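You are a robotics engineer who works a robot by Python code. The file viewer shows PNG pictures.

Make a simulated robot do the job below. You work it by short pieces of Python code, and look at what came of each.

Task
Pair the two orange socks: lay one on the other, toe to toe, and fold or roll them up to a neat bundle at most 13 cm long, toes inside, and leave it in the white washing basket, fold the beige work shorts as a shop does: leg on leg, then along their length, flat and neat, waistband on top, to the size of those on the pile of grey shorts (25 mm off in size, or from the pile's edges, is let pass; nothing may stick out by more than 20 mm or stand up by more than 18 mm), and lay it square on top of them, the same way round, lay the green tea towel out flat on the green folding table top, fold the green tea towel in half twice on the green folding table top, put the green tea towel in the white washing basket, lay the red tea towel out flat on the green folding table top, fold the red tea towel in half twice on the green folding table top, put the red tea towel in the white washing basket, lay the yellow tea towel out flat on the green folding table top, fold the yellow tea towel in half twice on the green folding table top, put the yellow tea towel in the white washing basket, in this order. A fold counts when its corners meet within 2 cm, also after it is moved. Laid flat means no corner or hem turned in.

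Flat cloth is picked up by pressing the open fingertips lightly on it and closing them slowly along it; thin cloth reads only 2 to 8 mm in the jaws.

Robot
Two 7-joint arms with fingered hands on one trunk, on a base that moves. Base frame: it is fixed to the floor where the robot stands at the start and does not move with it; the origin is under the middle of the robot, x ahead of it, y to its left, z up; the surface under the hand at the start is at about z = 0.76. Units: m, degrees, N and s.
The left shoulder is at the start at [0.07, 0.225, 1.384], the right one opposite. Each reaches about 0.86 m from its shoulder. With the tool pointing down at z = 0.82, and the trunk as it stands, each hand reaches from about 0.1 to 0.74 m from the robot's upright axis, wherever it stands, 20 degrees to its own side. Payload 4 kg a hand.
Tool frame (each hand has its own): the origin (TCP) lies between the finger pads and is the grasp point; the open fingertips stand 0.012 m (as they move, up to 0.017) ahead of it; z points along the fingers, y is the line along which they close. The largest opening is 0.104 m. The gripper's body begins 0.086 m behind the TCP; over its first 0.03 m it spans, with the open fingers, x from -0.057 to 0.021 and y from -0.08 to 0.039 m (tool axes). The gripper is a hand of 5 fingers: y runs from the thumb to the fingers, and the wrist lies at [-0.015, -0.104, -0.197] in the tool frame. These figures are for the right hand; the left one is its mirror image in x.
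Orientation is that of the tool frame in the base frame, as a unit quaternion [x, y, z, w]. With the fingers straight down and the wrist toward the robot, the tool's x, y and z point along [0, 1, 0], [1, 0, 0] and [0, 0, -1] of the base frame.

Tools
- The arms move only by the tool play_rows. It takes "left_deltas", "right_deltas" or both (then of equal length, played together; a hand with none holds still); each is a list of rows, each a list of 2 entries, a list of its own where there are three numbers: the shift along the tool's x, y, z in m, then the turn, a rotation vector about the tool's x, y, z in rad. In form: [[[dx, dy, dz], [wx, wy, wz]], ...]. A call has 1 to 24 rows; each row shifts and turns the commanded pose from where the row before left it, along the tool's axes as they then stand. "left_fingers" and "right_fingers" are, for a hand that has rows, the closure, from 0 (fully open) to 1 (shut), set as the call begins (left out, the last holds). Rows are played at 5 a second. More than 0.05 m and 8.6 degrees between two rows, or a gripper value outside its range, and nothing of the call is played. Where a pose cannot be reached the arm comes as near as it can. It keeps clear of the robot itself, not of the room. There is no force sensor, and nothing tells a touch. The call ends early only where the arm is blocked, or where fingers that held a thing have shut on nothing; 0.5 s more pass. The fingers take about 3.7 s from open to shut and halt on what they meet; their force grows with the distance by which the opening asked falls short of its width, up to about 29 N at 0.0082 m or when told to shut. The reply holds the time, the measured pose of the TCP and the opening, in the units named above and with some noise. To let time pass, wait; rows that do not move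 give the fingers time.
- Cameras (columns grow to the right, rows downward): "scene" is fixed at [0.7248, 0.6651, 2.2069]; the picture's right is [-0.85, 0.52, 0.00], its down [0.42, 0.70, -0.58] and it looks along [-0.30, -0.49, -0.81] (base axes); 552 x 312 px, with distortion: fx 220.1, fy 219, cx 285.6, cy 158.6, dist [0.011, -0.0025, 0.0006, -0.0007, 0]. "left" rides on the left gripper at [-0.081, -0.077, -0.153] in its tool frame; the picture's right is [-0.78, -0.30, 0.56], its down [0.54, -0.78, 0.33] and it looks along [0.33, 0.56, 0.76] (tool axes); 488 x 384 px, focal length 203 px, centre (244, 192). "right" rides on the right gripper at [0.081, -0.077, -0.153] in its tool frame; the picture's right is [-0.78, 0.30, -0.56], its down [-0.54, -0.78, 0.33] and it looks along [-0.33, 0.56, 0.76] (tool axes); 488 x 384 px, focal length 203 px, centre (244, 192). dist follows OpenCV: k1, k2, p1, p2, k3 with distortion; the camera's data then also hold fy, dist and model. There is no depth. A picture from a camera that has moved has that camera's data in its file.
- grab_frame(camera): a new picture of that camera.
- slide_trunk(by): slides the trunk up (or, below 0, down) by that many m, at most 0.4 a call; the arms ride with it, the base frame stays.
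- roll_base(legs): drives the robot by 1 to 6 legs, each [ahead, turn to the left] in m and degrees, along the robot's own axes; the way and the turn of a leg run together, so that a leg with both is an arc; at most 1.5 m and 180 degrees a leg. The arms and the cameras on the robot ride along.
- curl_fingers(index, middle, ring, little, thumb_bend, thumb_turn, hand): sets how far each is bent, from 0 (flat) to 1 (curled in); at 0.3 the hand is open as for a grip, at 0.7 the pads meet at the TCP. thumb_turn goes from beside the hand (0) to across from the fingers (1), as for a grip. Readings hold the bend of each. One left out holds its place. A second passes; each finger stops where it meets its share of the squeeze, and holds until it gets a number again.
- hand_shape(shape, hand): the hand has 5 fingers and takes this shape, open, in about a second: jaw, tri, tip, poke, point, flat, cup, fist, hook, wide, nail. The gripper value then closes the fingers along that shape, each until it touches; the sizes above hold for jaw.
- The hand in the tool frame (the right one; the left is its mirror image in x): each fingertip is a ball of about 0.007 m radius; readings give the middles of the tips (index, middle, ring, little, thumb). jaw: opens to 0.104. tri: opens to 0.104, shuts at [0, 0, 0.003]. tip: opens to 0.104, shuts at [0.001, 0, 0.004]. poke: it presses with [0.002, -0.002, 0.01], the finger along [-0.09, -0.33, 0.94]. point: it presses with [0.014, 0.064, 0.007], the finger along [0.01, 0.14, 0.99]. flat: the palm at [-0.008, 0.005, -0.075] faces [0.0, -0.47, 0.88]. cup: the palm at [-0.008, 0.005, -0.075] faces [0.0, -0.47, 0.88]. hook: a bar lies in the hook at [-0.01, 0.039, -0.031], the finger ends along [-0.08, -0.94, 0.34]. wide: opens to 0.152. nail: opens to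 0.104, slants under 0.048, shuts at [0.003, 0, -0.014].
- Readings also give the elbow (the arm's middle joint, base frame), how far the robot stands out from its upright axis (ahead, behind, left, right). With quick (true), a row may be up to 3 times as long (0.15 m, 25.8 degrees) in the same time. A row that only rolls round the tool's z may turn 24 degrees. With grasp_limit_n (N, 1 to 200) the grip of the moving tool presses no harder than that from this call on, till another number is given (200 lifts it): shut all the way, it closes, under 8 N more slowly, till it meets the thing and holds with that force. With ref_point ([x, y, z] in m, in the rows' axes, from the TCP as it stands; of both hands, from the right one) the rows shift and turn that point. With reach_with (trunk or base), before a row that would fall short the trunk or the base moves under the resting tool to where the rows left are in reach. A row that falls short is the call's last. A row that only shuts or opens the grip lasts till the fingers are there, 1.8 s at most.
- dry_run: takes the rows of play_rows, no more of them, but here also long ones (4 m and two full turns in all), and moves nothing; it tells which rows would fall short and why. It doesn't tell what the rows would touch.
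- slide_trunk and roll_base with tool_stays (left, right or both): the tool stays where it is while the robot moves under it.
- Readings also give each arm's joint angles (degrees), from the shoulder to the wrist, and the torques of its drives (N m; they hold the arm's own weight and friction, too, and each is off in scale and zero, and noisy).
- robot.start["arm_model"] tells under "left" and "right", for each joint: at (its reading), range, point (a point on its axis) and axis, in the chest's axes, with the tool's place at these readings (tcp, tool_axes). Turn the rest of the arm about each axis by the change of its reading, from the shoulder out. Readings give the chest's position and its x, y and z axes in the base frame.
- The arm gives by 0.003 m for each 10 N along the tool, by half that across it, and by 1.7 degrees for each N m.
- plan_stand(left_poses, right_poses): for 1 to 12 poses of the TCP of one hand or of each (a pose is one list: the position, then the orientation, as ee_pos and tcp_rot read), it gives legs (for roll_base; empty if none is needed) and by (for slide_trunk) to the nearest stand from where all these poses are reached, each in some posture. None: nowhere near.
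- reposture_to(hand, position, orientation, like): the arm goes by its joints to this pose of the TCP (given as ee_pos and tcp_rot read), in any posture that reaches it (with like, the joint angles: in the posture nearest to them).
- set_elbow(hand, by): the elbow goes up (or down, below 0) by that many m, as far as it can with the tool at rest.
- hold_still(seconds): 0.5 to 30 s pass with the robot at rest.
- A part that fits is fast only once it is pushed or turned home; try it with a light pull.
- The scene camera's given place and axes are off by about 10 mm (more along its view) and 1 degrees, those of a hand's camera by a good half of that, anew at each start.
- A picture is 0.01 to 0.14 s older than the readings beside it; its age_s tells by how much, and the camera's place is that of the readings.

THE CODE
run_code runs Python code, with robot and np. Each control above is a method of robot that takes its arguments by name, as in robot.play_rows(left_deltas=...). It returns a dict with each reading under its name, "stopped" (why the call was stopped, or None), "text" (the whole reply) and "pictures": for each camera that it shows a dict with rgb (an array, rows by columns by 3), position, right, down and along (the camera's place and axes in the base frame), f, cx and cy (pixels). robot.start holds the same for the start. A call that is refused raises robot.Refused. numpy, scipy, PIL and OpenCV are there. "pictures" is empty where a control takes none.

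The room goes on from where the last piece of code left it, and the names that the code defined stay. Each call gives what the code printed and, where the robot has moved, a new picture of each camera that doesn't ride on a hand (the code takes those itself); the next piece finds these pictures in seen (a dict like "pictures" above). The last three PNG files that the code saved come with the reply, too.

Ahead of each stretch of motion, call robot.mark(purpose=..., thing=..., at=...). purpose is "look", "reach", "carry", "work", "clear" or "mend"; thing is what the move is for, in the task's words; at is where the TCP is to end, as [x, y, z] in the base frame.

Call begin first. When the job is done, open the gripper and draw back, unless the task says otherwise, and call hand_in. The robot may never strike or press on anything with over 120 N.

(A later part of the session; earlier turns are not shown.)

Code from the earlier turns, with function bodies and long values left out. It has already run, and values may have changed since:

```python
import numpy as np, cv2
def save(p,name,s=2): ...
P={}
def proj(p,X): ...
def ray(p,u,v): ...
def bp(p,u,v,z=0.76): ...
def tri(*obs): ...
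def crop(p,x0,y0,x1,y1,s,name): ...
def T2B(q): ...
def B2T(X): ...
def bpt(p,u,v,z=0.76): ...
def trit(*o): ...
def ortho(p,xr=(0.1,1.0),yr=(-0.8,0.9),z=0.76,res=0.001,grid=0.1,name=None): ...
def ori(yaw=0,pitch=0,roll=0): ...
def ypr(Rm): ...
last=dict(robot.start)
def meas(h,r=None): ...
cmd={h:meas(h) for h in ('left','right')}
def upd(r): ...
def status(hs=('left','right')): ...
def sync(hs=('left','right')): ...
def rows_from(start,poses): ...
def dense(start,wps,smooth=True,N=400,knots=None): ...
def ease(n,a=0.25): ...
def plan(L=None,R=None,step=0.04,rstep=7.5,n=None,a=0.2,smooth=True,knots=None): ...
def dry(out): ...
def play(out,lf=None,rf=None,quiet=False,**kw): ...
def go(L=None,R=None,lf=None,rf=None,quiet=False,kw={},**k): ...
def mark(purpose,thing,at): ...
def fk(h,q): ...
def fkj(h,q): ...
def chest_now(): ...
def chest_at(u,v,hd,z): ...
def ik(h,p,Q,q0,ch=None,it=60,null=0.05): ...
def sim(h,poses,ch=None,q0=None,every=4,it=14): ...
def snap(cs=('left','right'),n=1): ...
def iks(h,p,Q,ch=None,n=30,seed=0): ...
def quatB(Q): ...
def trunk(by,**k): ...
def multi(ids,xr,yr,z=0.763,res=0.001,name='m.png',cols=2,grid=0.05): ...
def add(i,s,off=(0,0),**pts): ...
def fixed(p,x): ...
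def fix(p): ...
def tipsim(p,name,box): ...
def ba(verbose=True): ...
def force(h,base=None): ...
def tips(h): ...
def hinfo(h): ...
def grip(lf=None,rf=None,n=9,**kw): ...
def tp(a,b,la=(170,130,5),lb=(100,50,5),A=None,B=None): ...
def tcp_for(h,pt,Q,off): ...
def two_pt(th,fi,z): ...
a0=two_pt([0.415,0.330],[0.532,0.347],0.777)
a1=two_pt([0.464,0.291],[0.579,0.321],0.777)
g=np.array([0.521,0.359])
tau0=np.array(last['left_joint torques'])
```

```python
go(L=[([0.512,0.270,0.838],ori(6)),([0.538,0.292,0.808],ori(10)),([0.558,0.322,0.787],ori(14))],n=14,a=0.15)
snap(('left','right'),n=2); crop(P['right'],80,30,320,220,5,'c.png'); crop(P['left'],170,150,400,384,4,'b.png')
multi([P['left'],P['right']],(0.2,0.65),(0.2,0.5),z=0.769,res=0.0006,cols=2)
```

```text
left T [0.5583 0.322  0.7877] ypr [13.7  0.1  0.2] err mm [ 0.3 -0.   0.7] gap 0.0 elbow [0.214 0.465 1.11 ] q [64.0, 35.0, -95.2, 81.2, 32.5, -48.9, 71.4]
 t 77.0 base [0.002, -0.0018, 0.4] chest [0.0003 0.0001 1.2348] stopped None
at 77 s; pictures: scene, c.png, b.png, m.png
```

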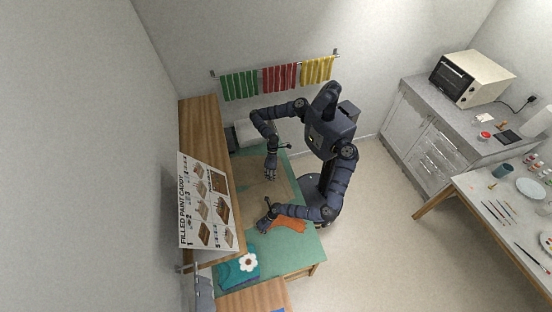

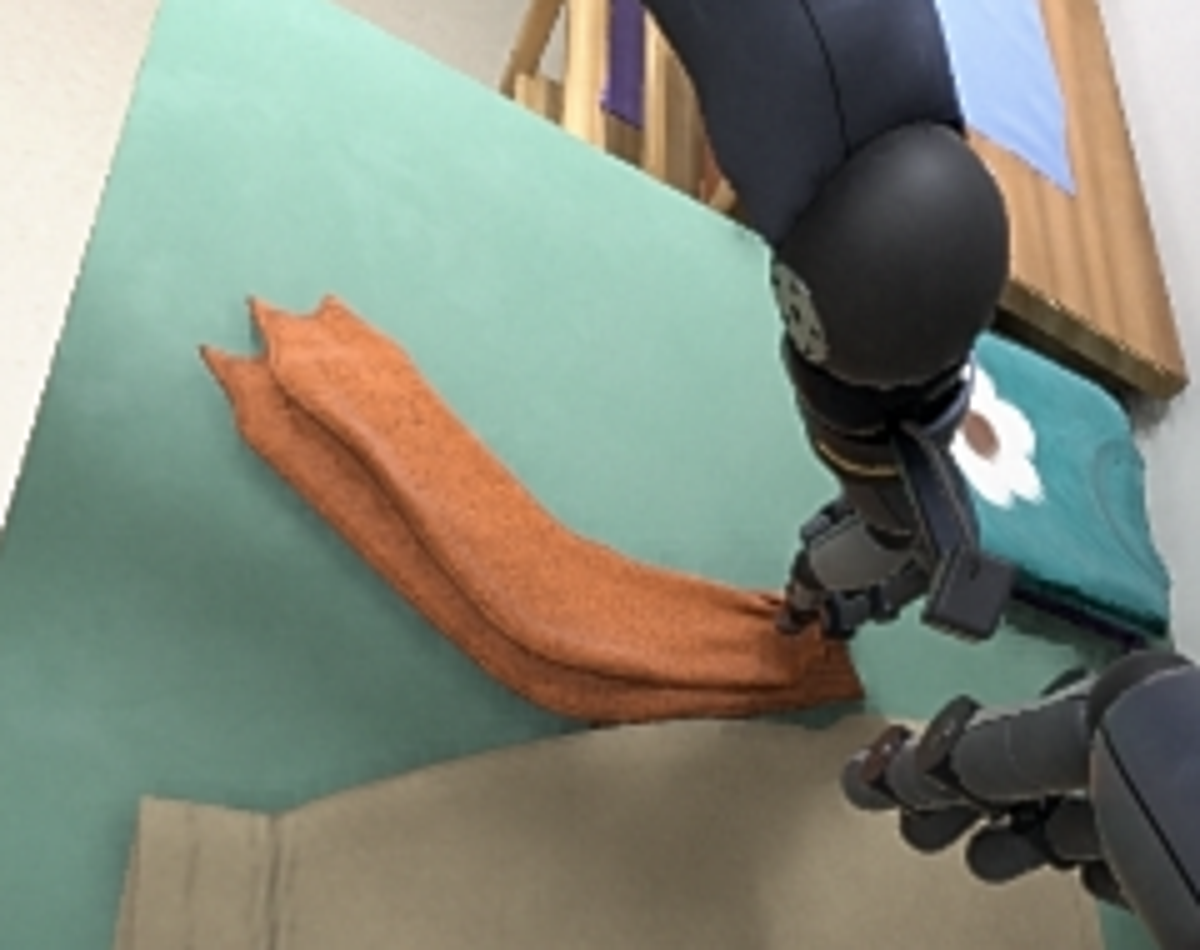

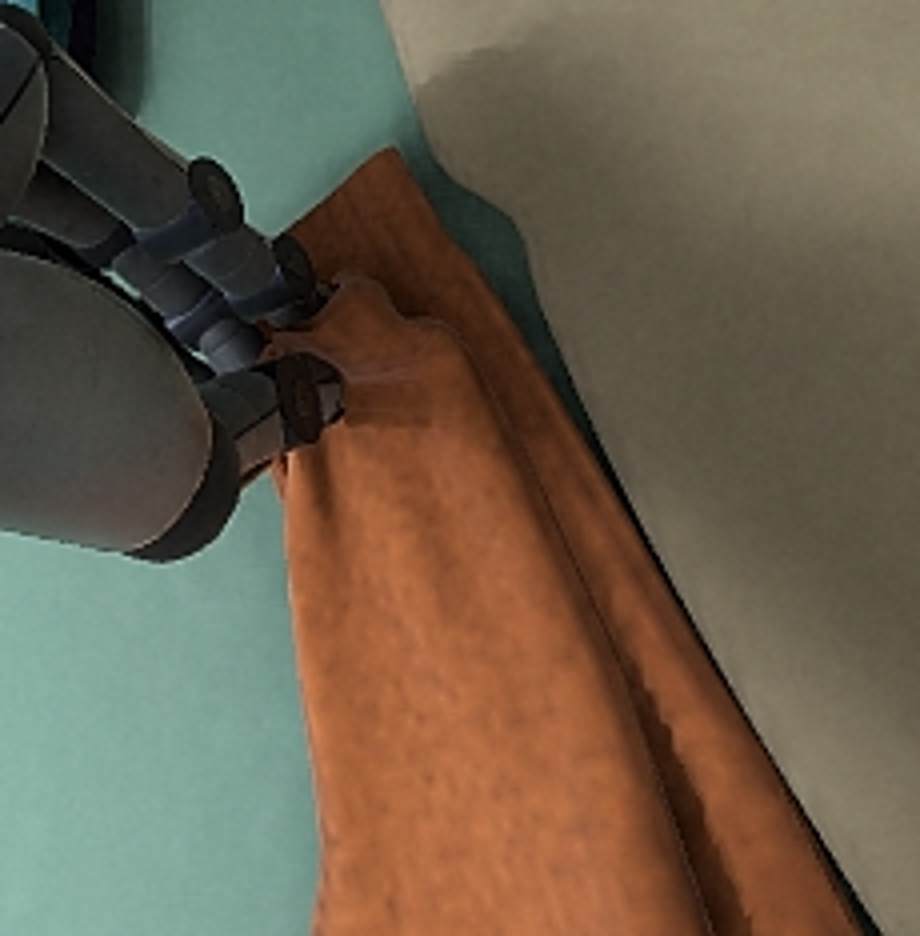

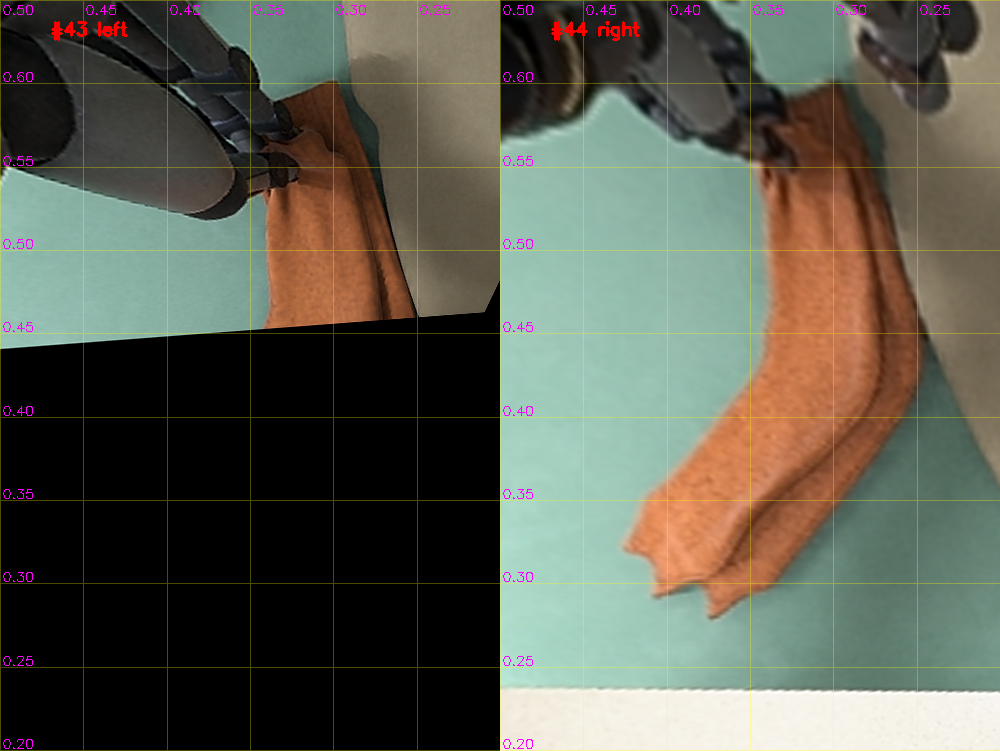

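```python
go(L=[([0.556,0.320,0.781],None)],n=2,quiet=True)
mark('clear','orange sock',[0.5,0.35,0.85])
grip(lf=0.6,n=7)
mark('reach','orange socks',[0.375,0.42,0.775])
go(L=[([0.55,0.325,0.82],ori(12)),([0.46,0.39,0.86],ori(-12)),([0.365,0.43,0.84],ori(-38))],step=0.03)
snap(('left','right','scene'),n=2); crop(P['right'],80,30,320,220,5,'c.png'); crop(P['left'],170,100,400,334,4,'b.png')
multi([P['left'],P['right'],P['scene']],(0.2,0.65),(0.2,0.5),z=0.769,res=0.0006,cols=3)
```

```text
left T [0.3652 0.4301 0.8398] ypr [-38.1   0.2   0.2] err mm [ 0.2  0.1 -0.2] gap 0.0416 elbow [0.034 0.564 1.201] q [76.6, 74.5, -110.0, 101.7, 107.5, -26.4, -43.8]
 t 83.5 base [0.002, -0.0018, 0.4] chest [0.0002 0.     1.2321] stopped None
at 83 s; pictures: scene, c.png, b.png, m.png
```

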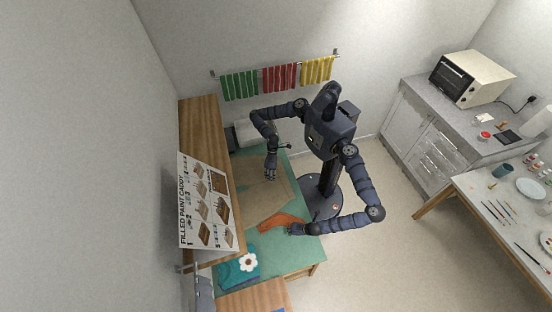

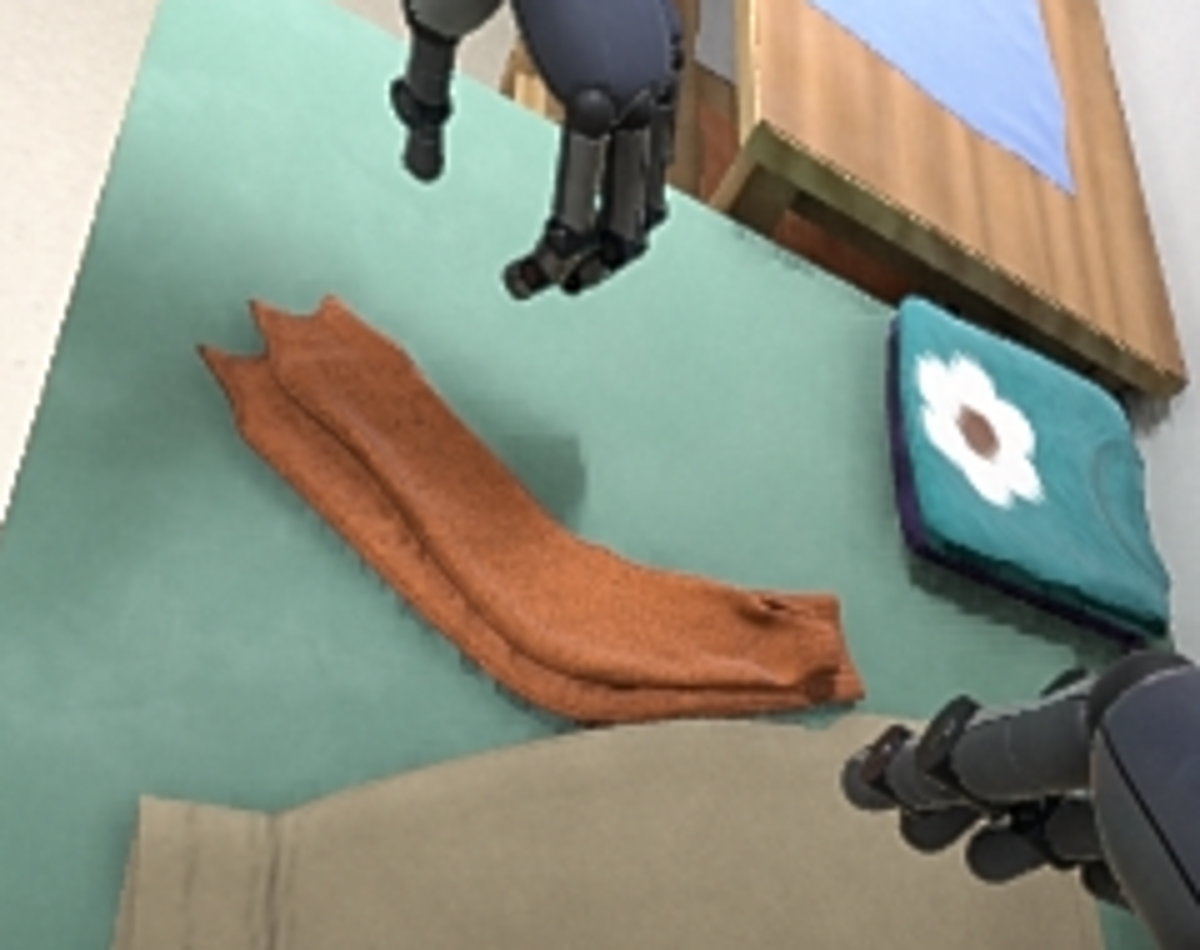

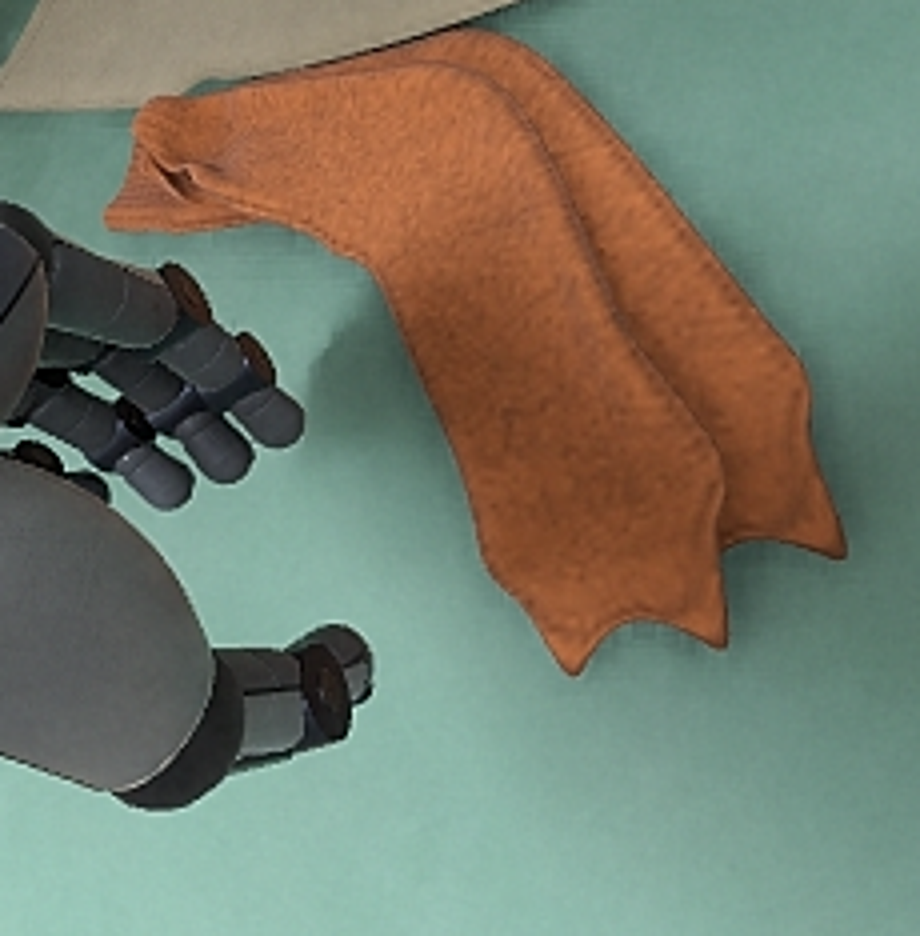

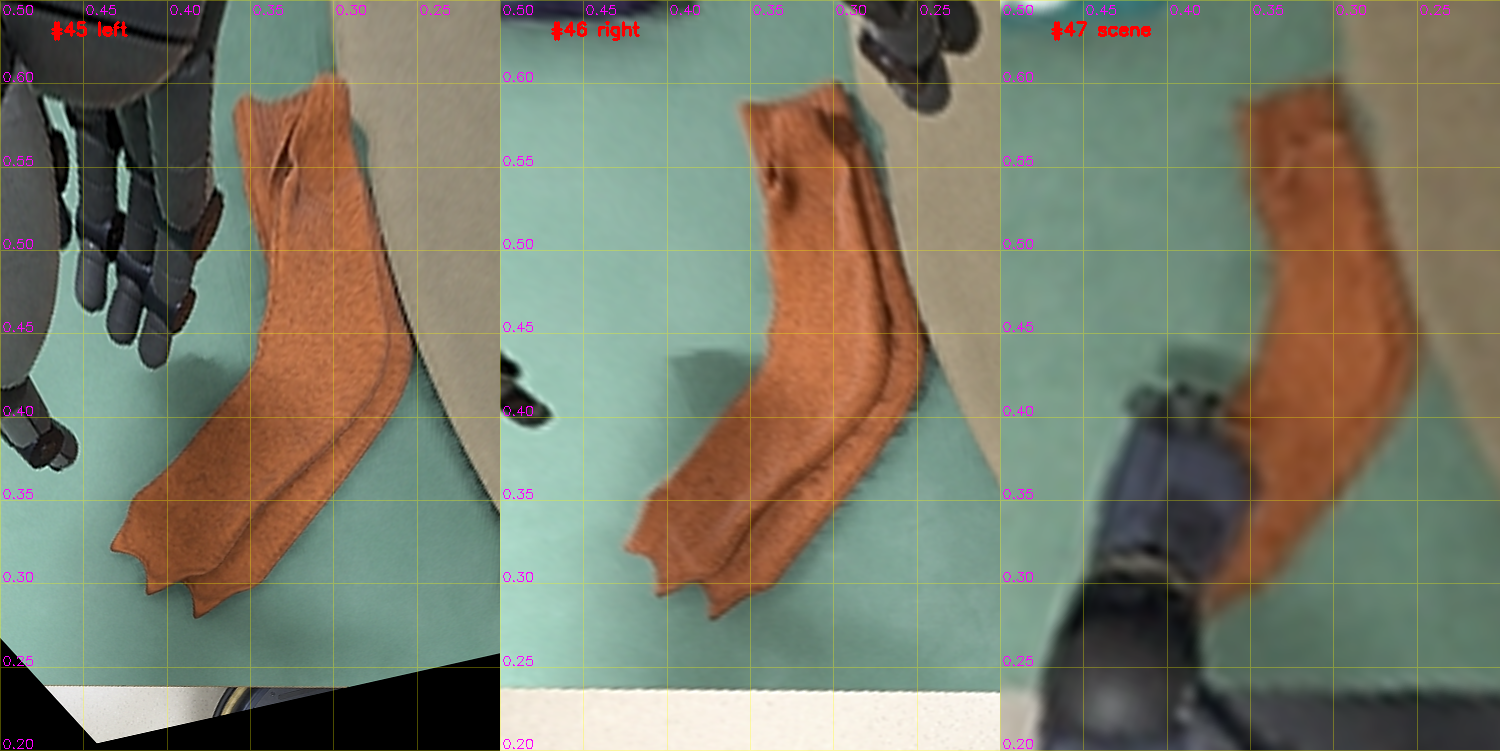

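```python
mark('work','orange socks',[0.367,0.383,0.773])
go(L=[([0.383,0.413,0.79],ori(-41)),([0.383,0.413,0.7732],ori(-41))],n=6,quiet=True)
go(L=[([0.367,0.384,0.7732],ori(-33))],n=7,quiet=True)
snap(('left','right'),n=2); crop(P['right'],80,30,320,220,5,'c.png'); crop(P['left'],170,100,400,334,4,'b.png')
multi([P['left'],P['right']],(0.2,0.65),(0.2,0.5),z=0.769,res=0.0006,cols=2)
```

```text
at 87 s; pictures: scene, c.png, b.png, m.png
```

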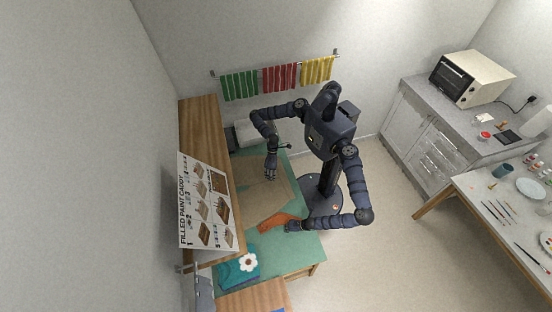

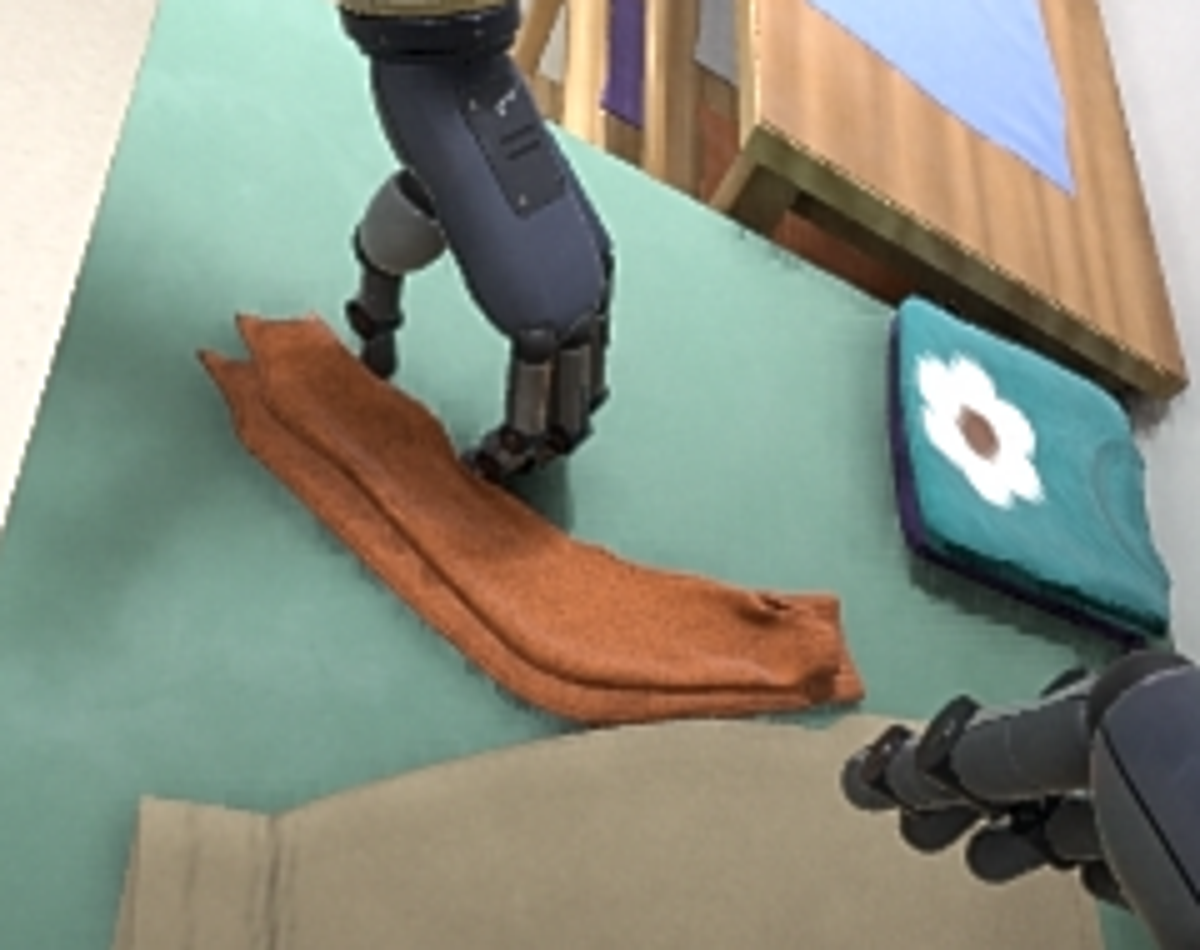

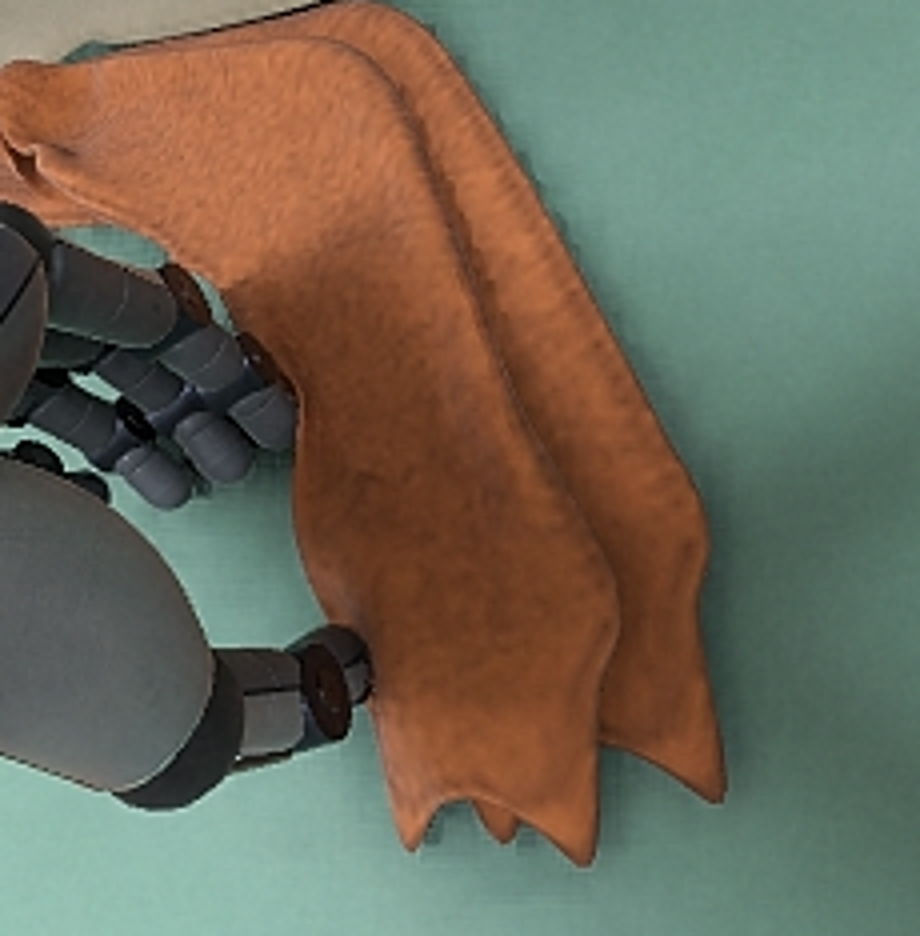

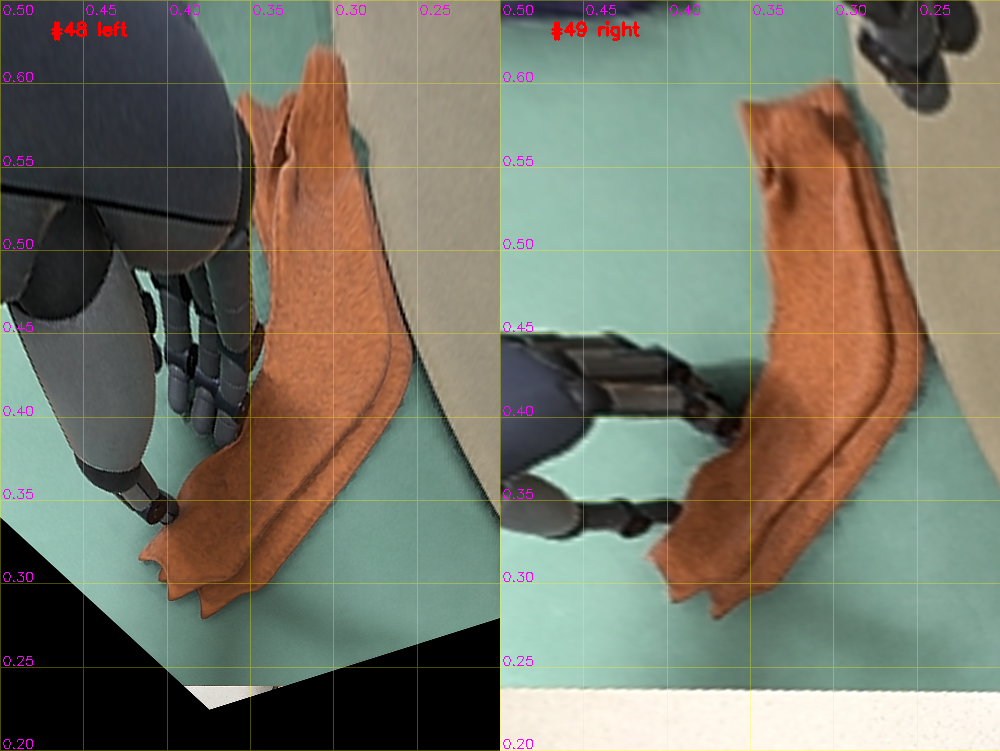

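```python
g=np.array([0.324,0.375])
mark('reach','orange socks',[*g,0.771])
go(L=[([0.365,0.388,0.792],ori(-34)),([0.335,0.378,0.80],ori(-35)),([*g,0.786],ori(-35))],lf=0.65,n=8,quiet=True)
tau0=np.array(last['left_joint torques'])
snap(('left',)); crop(P['left'],170,100,400,334,4,'a.png')
go(L=[([*g,0.7703],None)],n=3,quiet=True); print(force('left',tau0)); 
grip(lf=1.0,n=8); hinfo('left')
mark('work','orange socks',[0.47,0.318,0.797])
go(L=[([0.332,0.371,0.795],ori(-33)),([0.35,0.36,0.815],ori(-28))],n=5)
snap(('left','right'),n=2); crop(P['left'],170,100,400,334,4,'b.png'); crop(P['right'],80,30,320,220,5,'c.png')
```

```text
!! t: 88.0
left_ee_pos: [0.4391, 0.2854, 0.7978]
left_tcp_rot: [0.936, 0.353, 0.002, 0.001]
left_finger_gap: 0.0336
left_shape: jaw
left_bend: [0.57, 0.56, 0.56, 0.56, 0.57, 1.0]
left_fingertips: [[-0.0058, 0.025, 0.0038], [0.0116, 0.0254, 0.0038], [0.0271, 0.0248, -0.0003], [0.0433, 0.0267, -0.0126], [-0.0004, -0.0262, 0.003]]
left_joint angles: [76.0, 69.5, -118.7, 105.8, 80.5, -15.0, -13.3]
left_joint torques: [11.41, 3.08, 5.66, 2.03, 0.15, 0.7, 0.02]
left_elbow: [0.196, 0.528, 1.191]
right_ee_
left T [0.355  0.385  0.7978] ypr [-34.4   0.2   0.2] err mm [31.  10.  11.8] gap 0.0336 elbow [0.06  0.56  1.191] q [76.0, 69.5, -118.7, 105.8, 80.5, -15.0, -13.3]
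right T [0.3999 0.0699 1.0001] ypr [64.9 -0.2 -0.1] err mm [-0.2 -0.3 -0.5] gap 0.1038 elbow [ 0.409 -0.331  1.13 ] q [66.0, 39.8, -71.9, 131.3, 55.6, -73.6, 36.9]
 t 88.0 base [0.002, -0.0018, 0.4] chest [-0.0001  0.0001  1.2321] stopped stopped in row 4 (left hand): the held thing left the tool; the commanded pose is now the measured one
Traceback (most recent call last):
  File "code35", line 4, in <module>
    go(L=[([0.365,0.388,0.792],ori(-34)),([0.335,0.378,0.80],ori(-35)),([*g,0.786],ori(-35))],lf=0.65,n=8,quiet=True)
    ~~^^^^^^^^^^^^^^^^^^^^^^^^^^^^^^^^^^^^^^^^^^^^^^^^^^^^^^^^^^^^^^^^^^^^^^^^^^^^^^^^^^^^^^^^^^^^^^^^^^^^^^^^^^^^^^^
  File "code5", line 80, in go
    def go(L=None,R=None,lf=None,rf=None,quiet=False,kw={},**k): return play(plan(L,R,**k),lf,rf,quiet,**kw)
                                                                        ~~~~^^^^^^^^^^^^^^^^^^^^^^^^^^^^^^^^
  File "code5", line 77, in play
    print('!!',r['text'][:500]); status(); raise RuntimeError('move fell short')
                                           ^^^^^^^^^^^^^^^^^^^^^^^^^^^^^^^^^^^^^
RuntimeError: move fell short
at 88 s; pictures: scene
```

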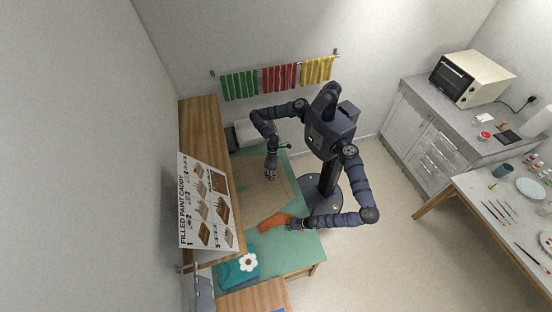

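```python
sync(['left'])
def play(out,lf=None,rf=None,quiet=False,**kw):
    n=len(next(iter(out.values()))); k=int(np.ceil(n/24)); bounds=np.linspace(0,n,k+1).round().astype(int)
    for i0,i1 in zip(bounds[:-1],bounds[1:]):
        a=dict(kw)
        for h,ps in out.items(): a[h+'_deltas']=rows_from(cmd[h],ps[i0:i1])
        if i0==0:
            if lf is not None: a['left_fingers']=lf
            if rf is not None: a['right_fingers']=rf
        r=upd(robot.play_rows(**a))
        for h,ps in out.items(): cmd[h]=ps[i1-1]
        bad=r['stopped'] or any(np.linalg.norm(meas(h)[0]-cmd[h][0])>0.015 for h in out)
        if bad:
            status(); sync(out.keys()); raise RuntimeError('move fell short: %s'%r['stopped'])
    if not quiet: status(out.keys())
    return r
go(L=[([0.335,0.378,0.797],ori(-35)),([*g,0.786],ori(-35))],n=4,quiet=True)
tau0=np.array(last['left_joint torques'])
snap(('left','right')); crop(P['left'],170,100,400,334,4,'a.png')
multi([P['left'],P['right']],(0.2,0.65),(0.2,0.5),z=0.769,res=0.0006,cols=2); print(tips('left'))
```

```text
[[0.341  0.356  0.782 ]
 [0.3513 0.37   0.782 ]
 [0.3596 0.3831 0.7861]
 [0.3704 0.3953 0.7984]
 [0.3021 0.3896 0.7826]]
at 89 s; pictures: scene, a.png, m.png
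```

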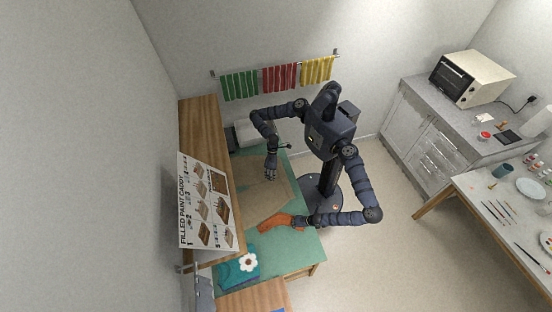

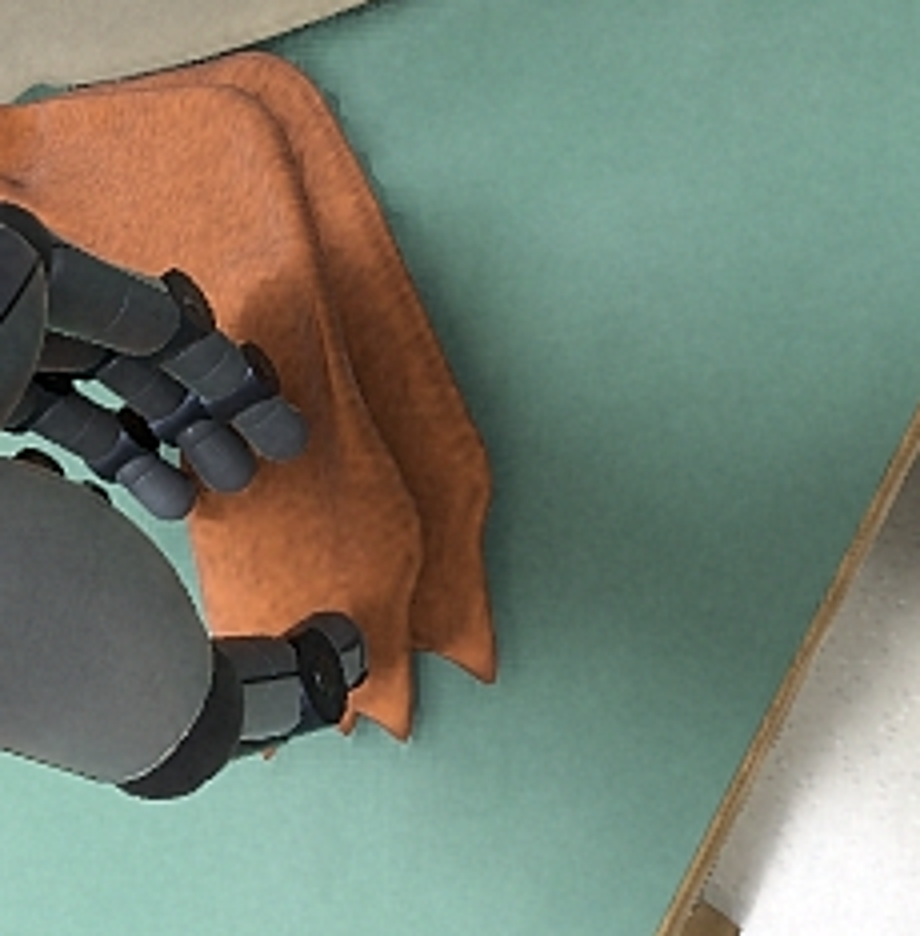

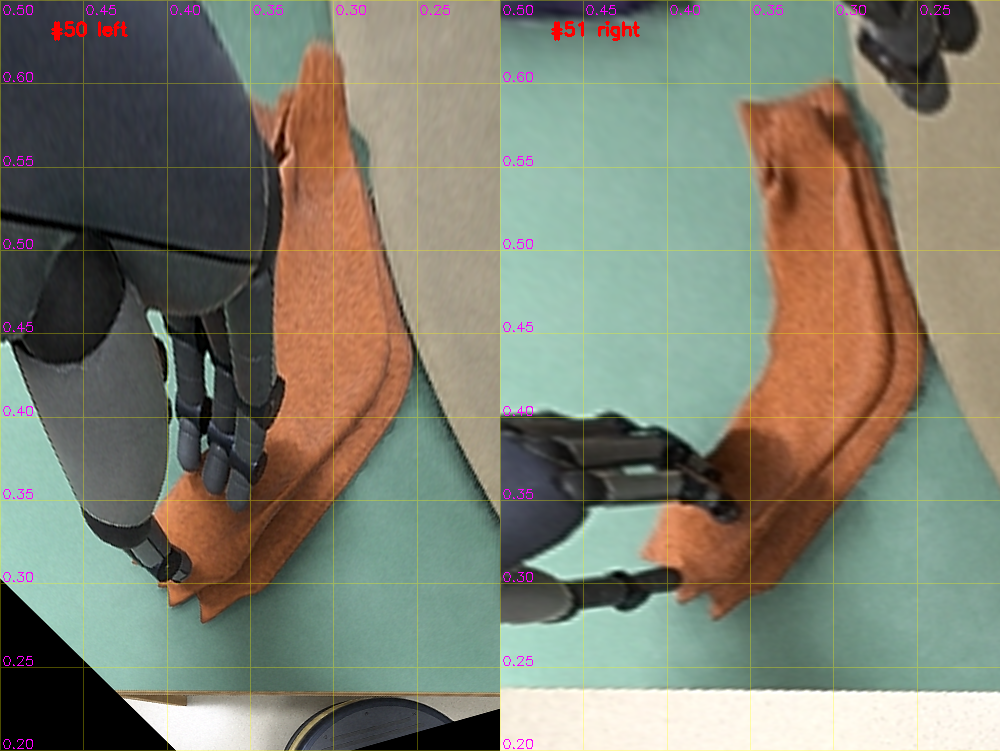

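```python
g=np.array([0.326,0.374])
go(L=[([*g,0.7703],None)],n=3,quiet=True); print(force('left',tau0)); 
grip(lf=1.0,n=8); hinfo('left')
mark('work','orange socks',[0.47,0.318,0.797])
go(L=[([0.333,0.371,0.795],ori(-33)),([0.35,0.36,0.815],ori(-28))],n=5)
snap(('left','right'),n=2); crop(P['left'],170,100,400,334,4,'b.png'); crop(P['right'],80,30,320,220,5,'c.png')
```

```text
[  3.3526  -1.9952 -11.4016]
left tips tool [[-0.0064, 0.0143, 0.0033], [0.0107, 0.0111, 0.0041], [0.0268, 0.0078, 0.0008], [0.0432, 0.0094, -0.0119], [0.0002, -0.0005, 0.0013]] bend [0.65, 0.67, 0.7, 0.7, 0.7, 1.0] 
   tip bottom z [0.7638 0.7631 0.7664 0.7792 0.7657] tau [6.74, 4.67, 2.83, 0.98, -0.02, -0.31, -0.04]
left T [0.3502 0.3603 0.8156] ypr [-28.2  -0.   -0.1] err mm [0.2 0.3 0.6] gap 0.0028 elbow [0.042 0.561 1.18 ] q [67.2, 71.9, -106.7, 113.8, 53.4, -22.7, 17.1]
 t 95.1 base [0.002, -0.0018, 0.4] chest [ 0.0003 -0.      1.2321] stopped None
at 95 s; pictures: scene, b.png, c.png
```

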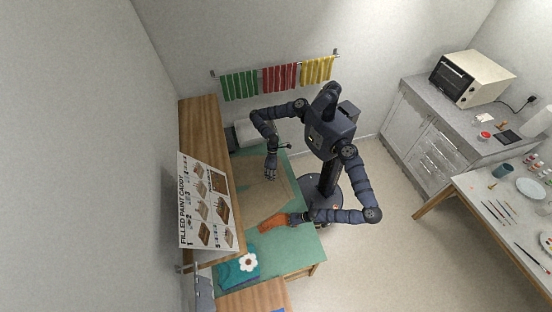

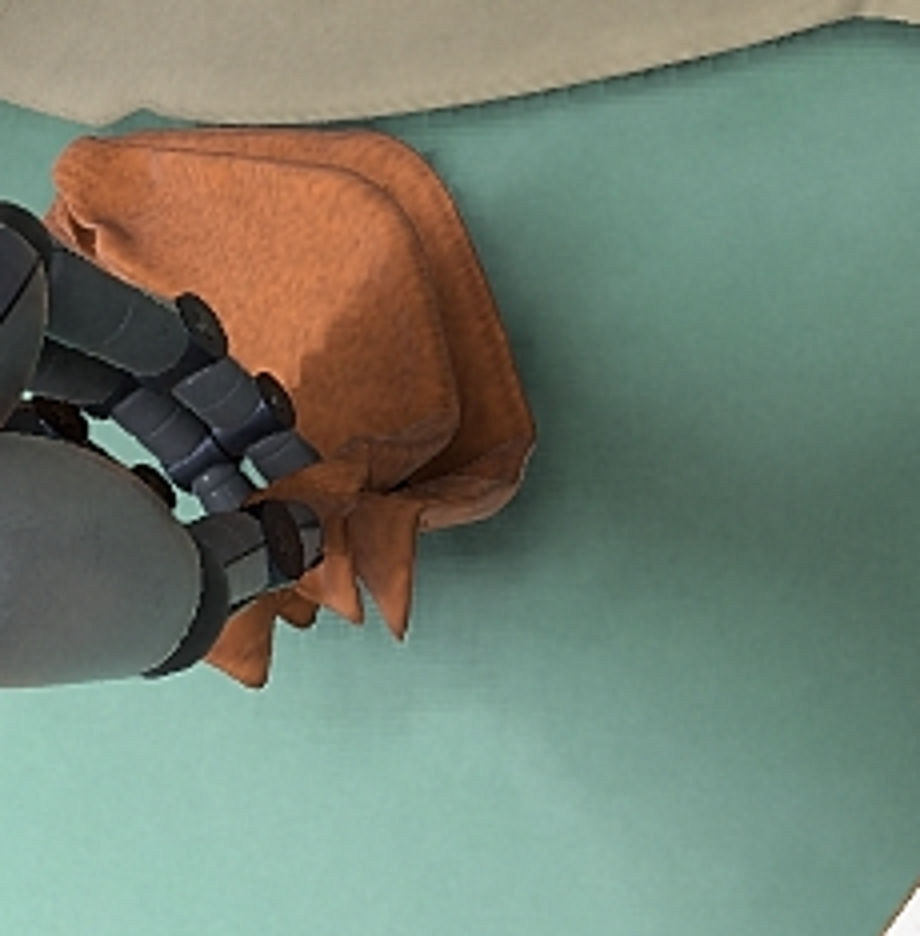

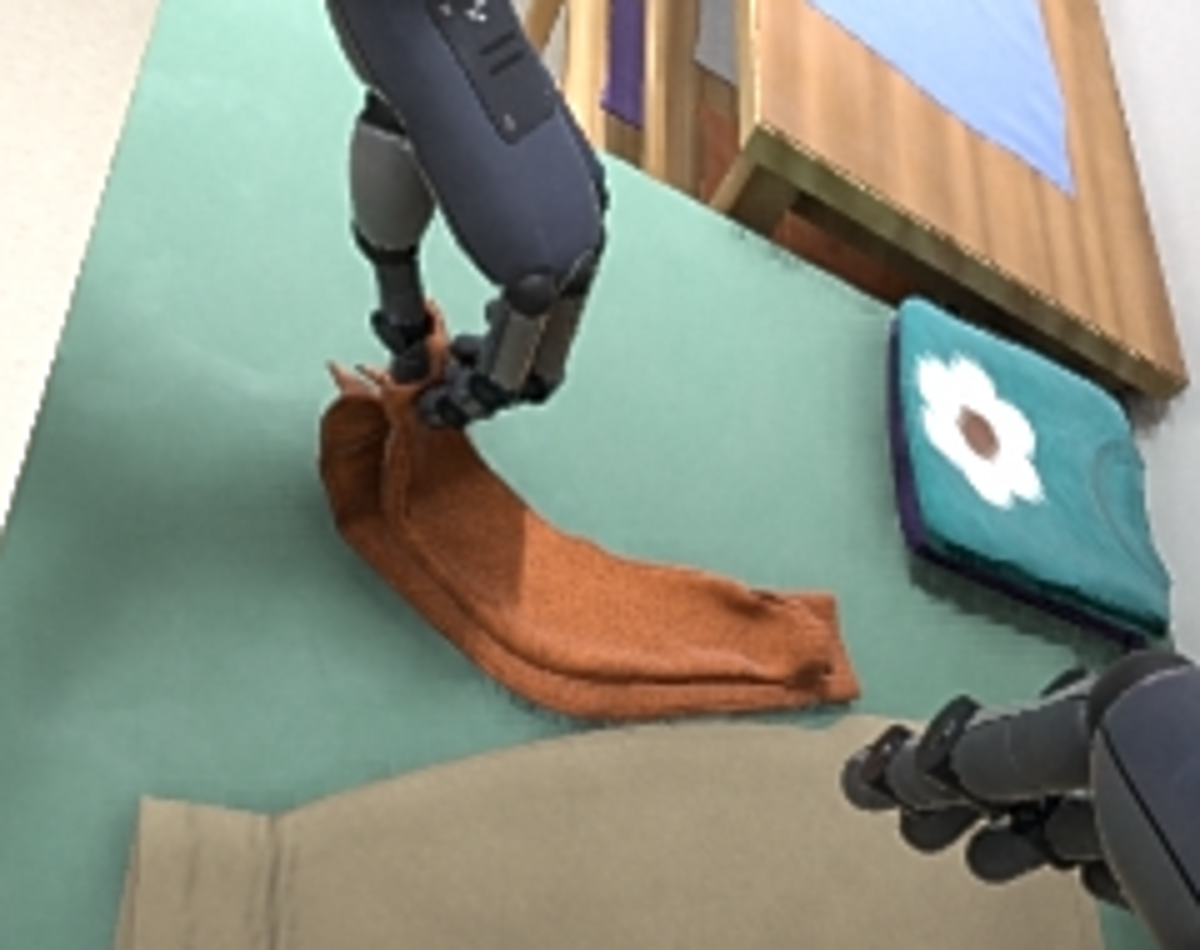

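```python
go(L=[([0.395,0.338,0.836],ori(-20)),([0.44,0.323,0.823],ori(-10)),([0.468,0.317,0.802],ori(-3))],n=12,a=0.15)
snap(('left','right'),n=2); crop(P['left'],170,150,400,384,4,'b.png'); crop(P['right'],80,30,320,220,5,'c.png')
multi([P['left'],P['right']],(0.3,0.65),(0.2,0.45),z=0.775,res=0.0005,cols=2)
```

```text
left T [0.4675 0.317  0.8027] ypr [-3.3  0.  -0.2] err mm [-0.5 -0.   0.7] gap 0.0026 elbow [0.14  0.517 1.118] q [59.6, 50.6, -92.7, 102.0, 31.3, -43.8, 58.2]
 t 98.9 base [0.002, -0.0018, 0.4] chest [0.0001 0.     1.2324] stopped None
at 99 s; pictures: scene, b.png, c.png, m.png
```

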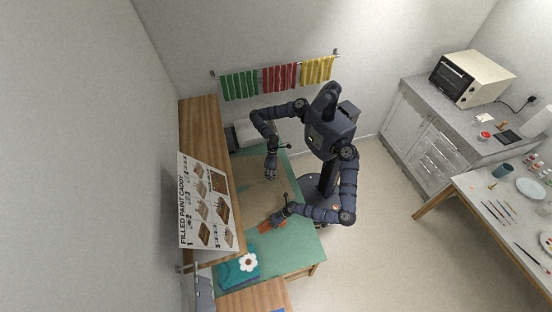

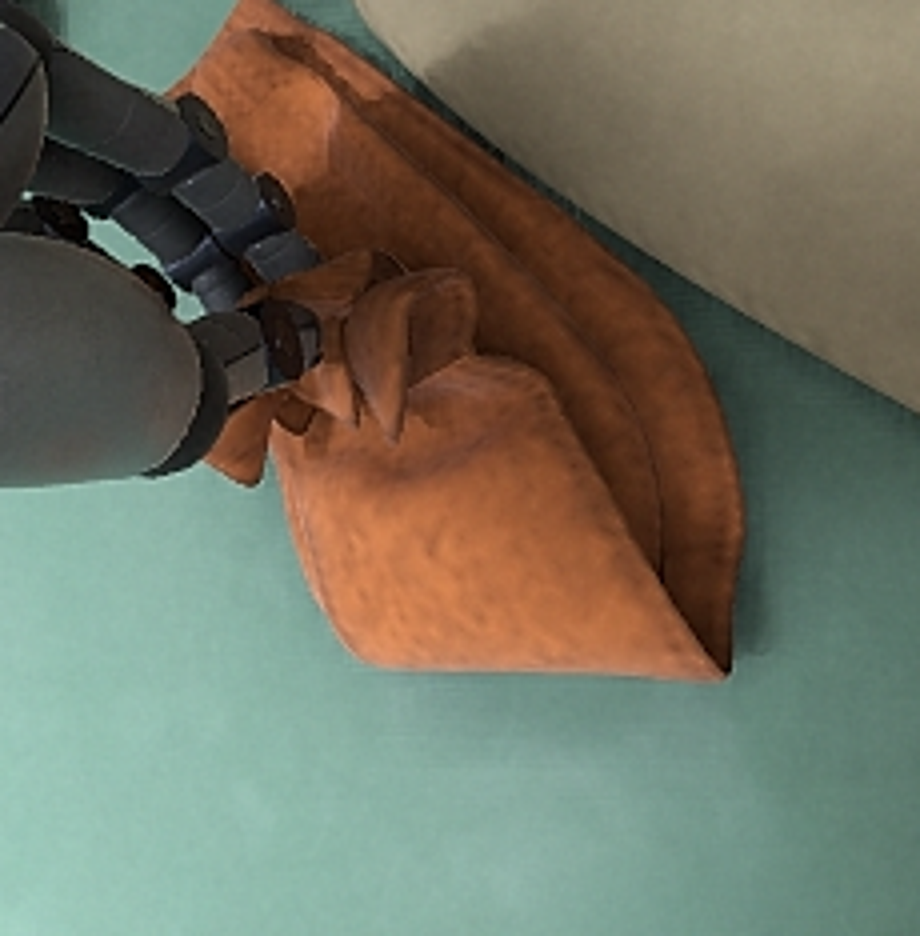

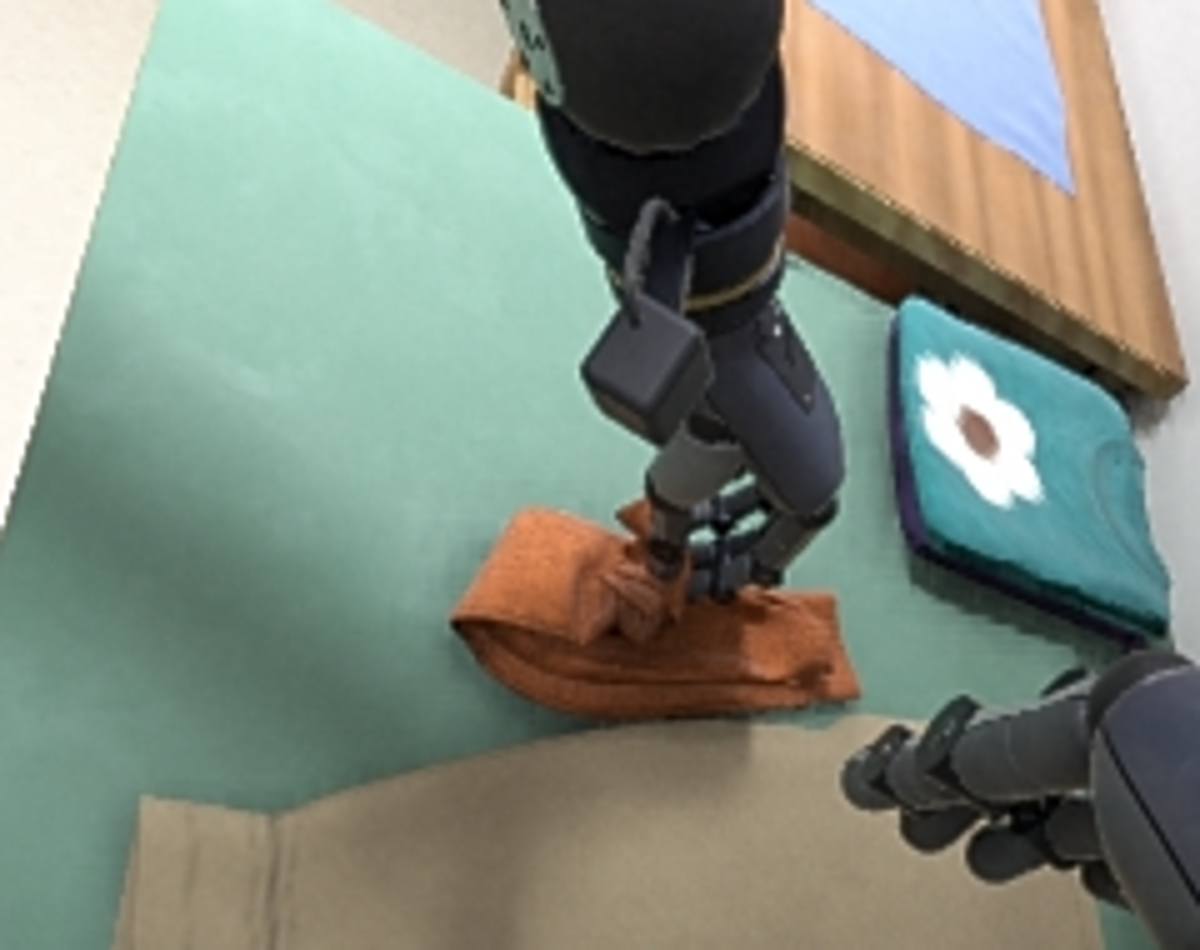

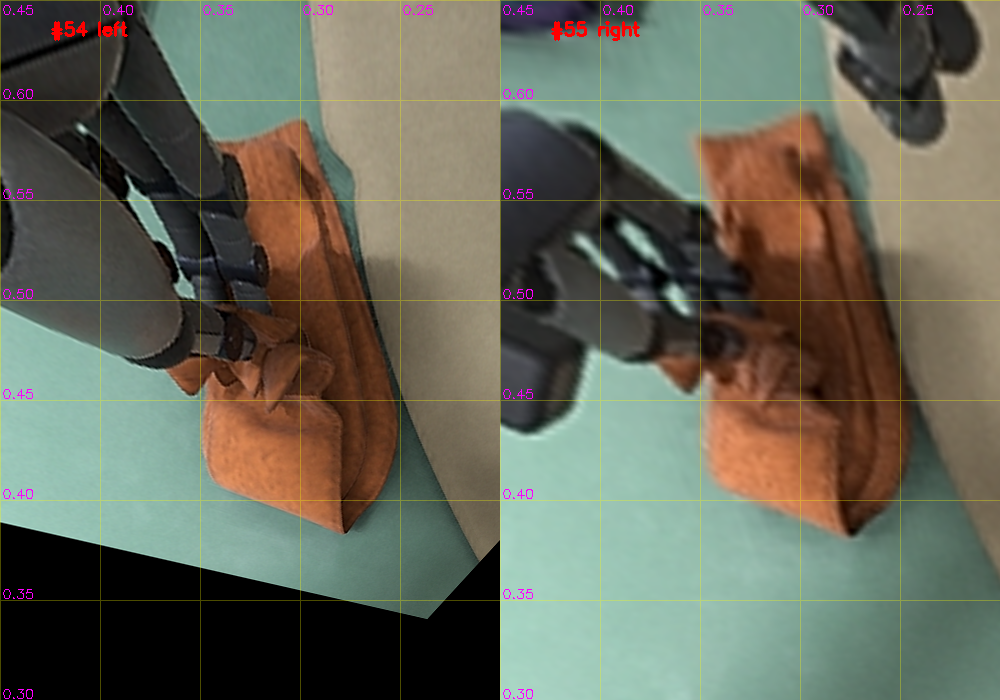

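```python
go(L=[([0.474,0.307,0.796],ori(0))],n=3,quiet=True)
mark('clear','orange socks',[0.49,0.31,0.84])
grip(lf=0.62,n=7)
mark('reach','orange socks',[0.57,0.322,0.771])
go(L=[([0.48,0.309,0.83],ori(2)),([0.53,0.316,0.845],ori(8)),([0.565,0.321,0.83],ori(12))],n=8)
snap(('left','right','scene'),n=2); crop(P['left'],170,150,400,384,4,'b.png'); crop(P['right'],140,80,300,200,7,'c.png')
multi([P['left'],P['right'],P['scene']],(0.3,0.65),(0.2,0.45),z=0.772,res=0.0005,cols=3)
```

```text
left T [0.565  0.3208 0.8307] ypr [11.7 -0.2 -0. ] err mm [-0.  -0.2  0.7] gap 0.0402 elbow [0.207 0.474 1.113] q [63.9, 37.0, -87.3, 85.1, 36.7, -53.7, 62.4]
 t 104.5 base [0.002, -0.0018, 0.4] chest [-0.      0.0001  1.2326] stopped None
at 104 s; pictures: scene, b.png, c.png, m.png
```

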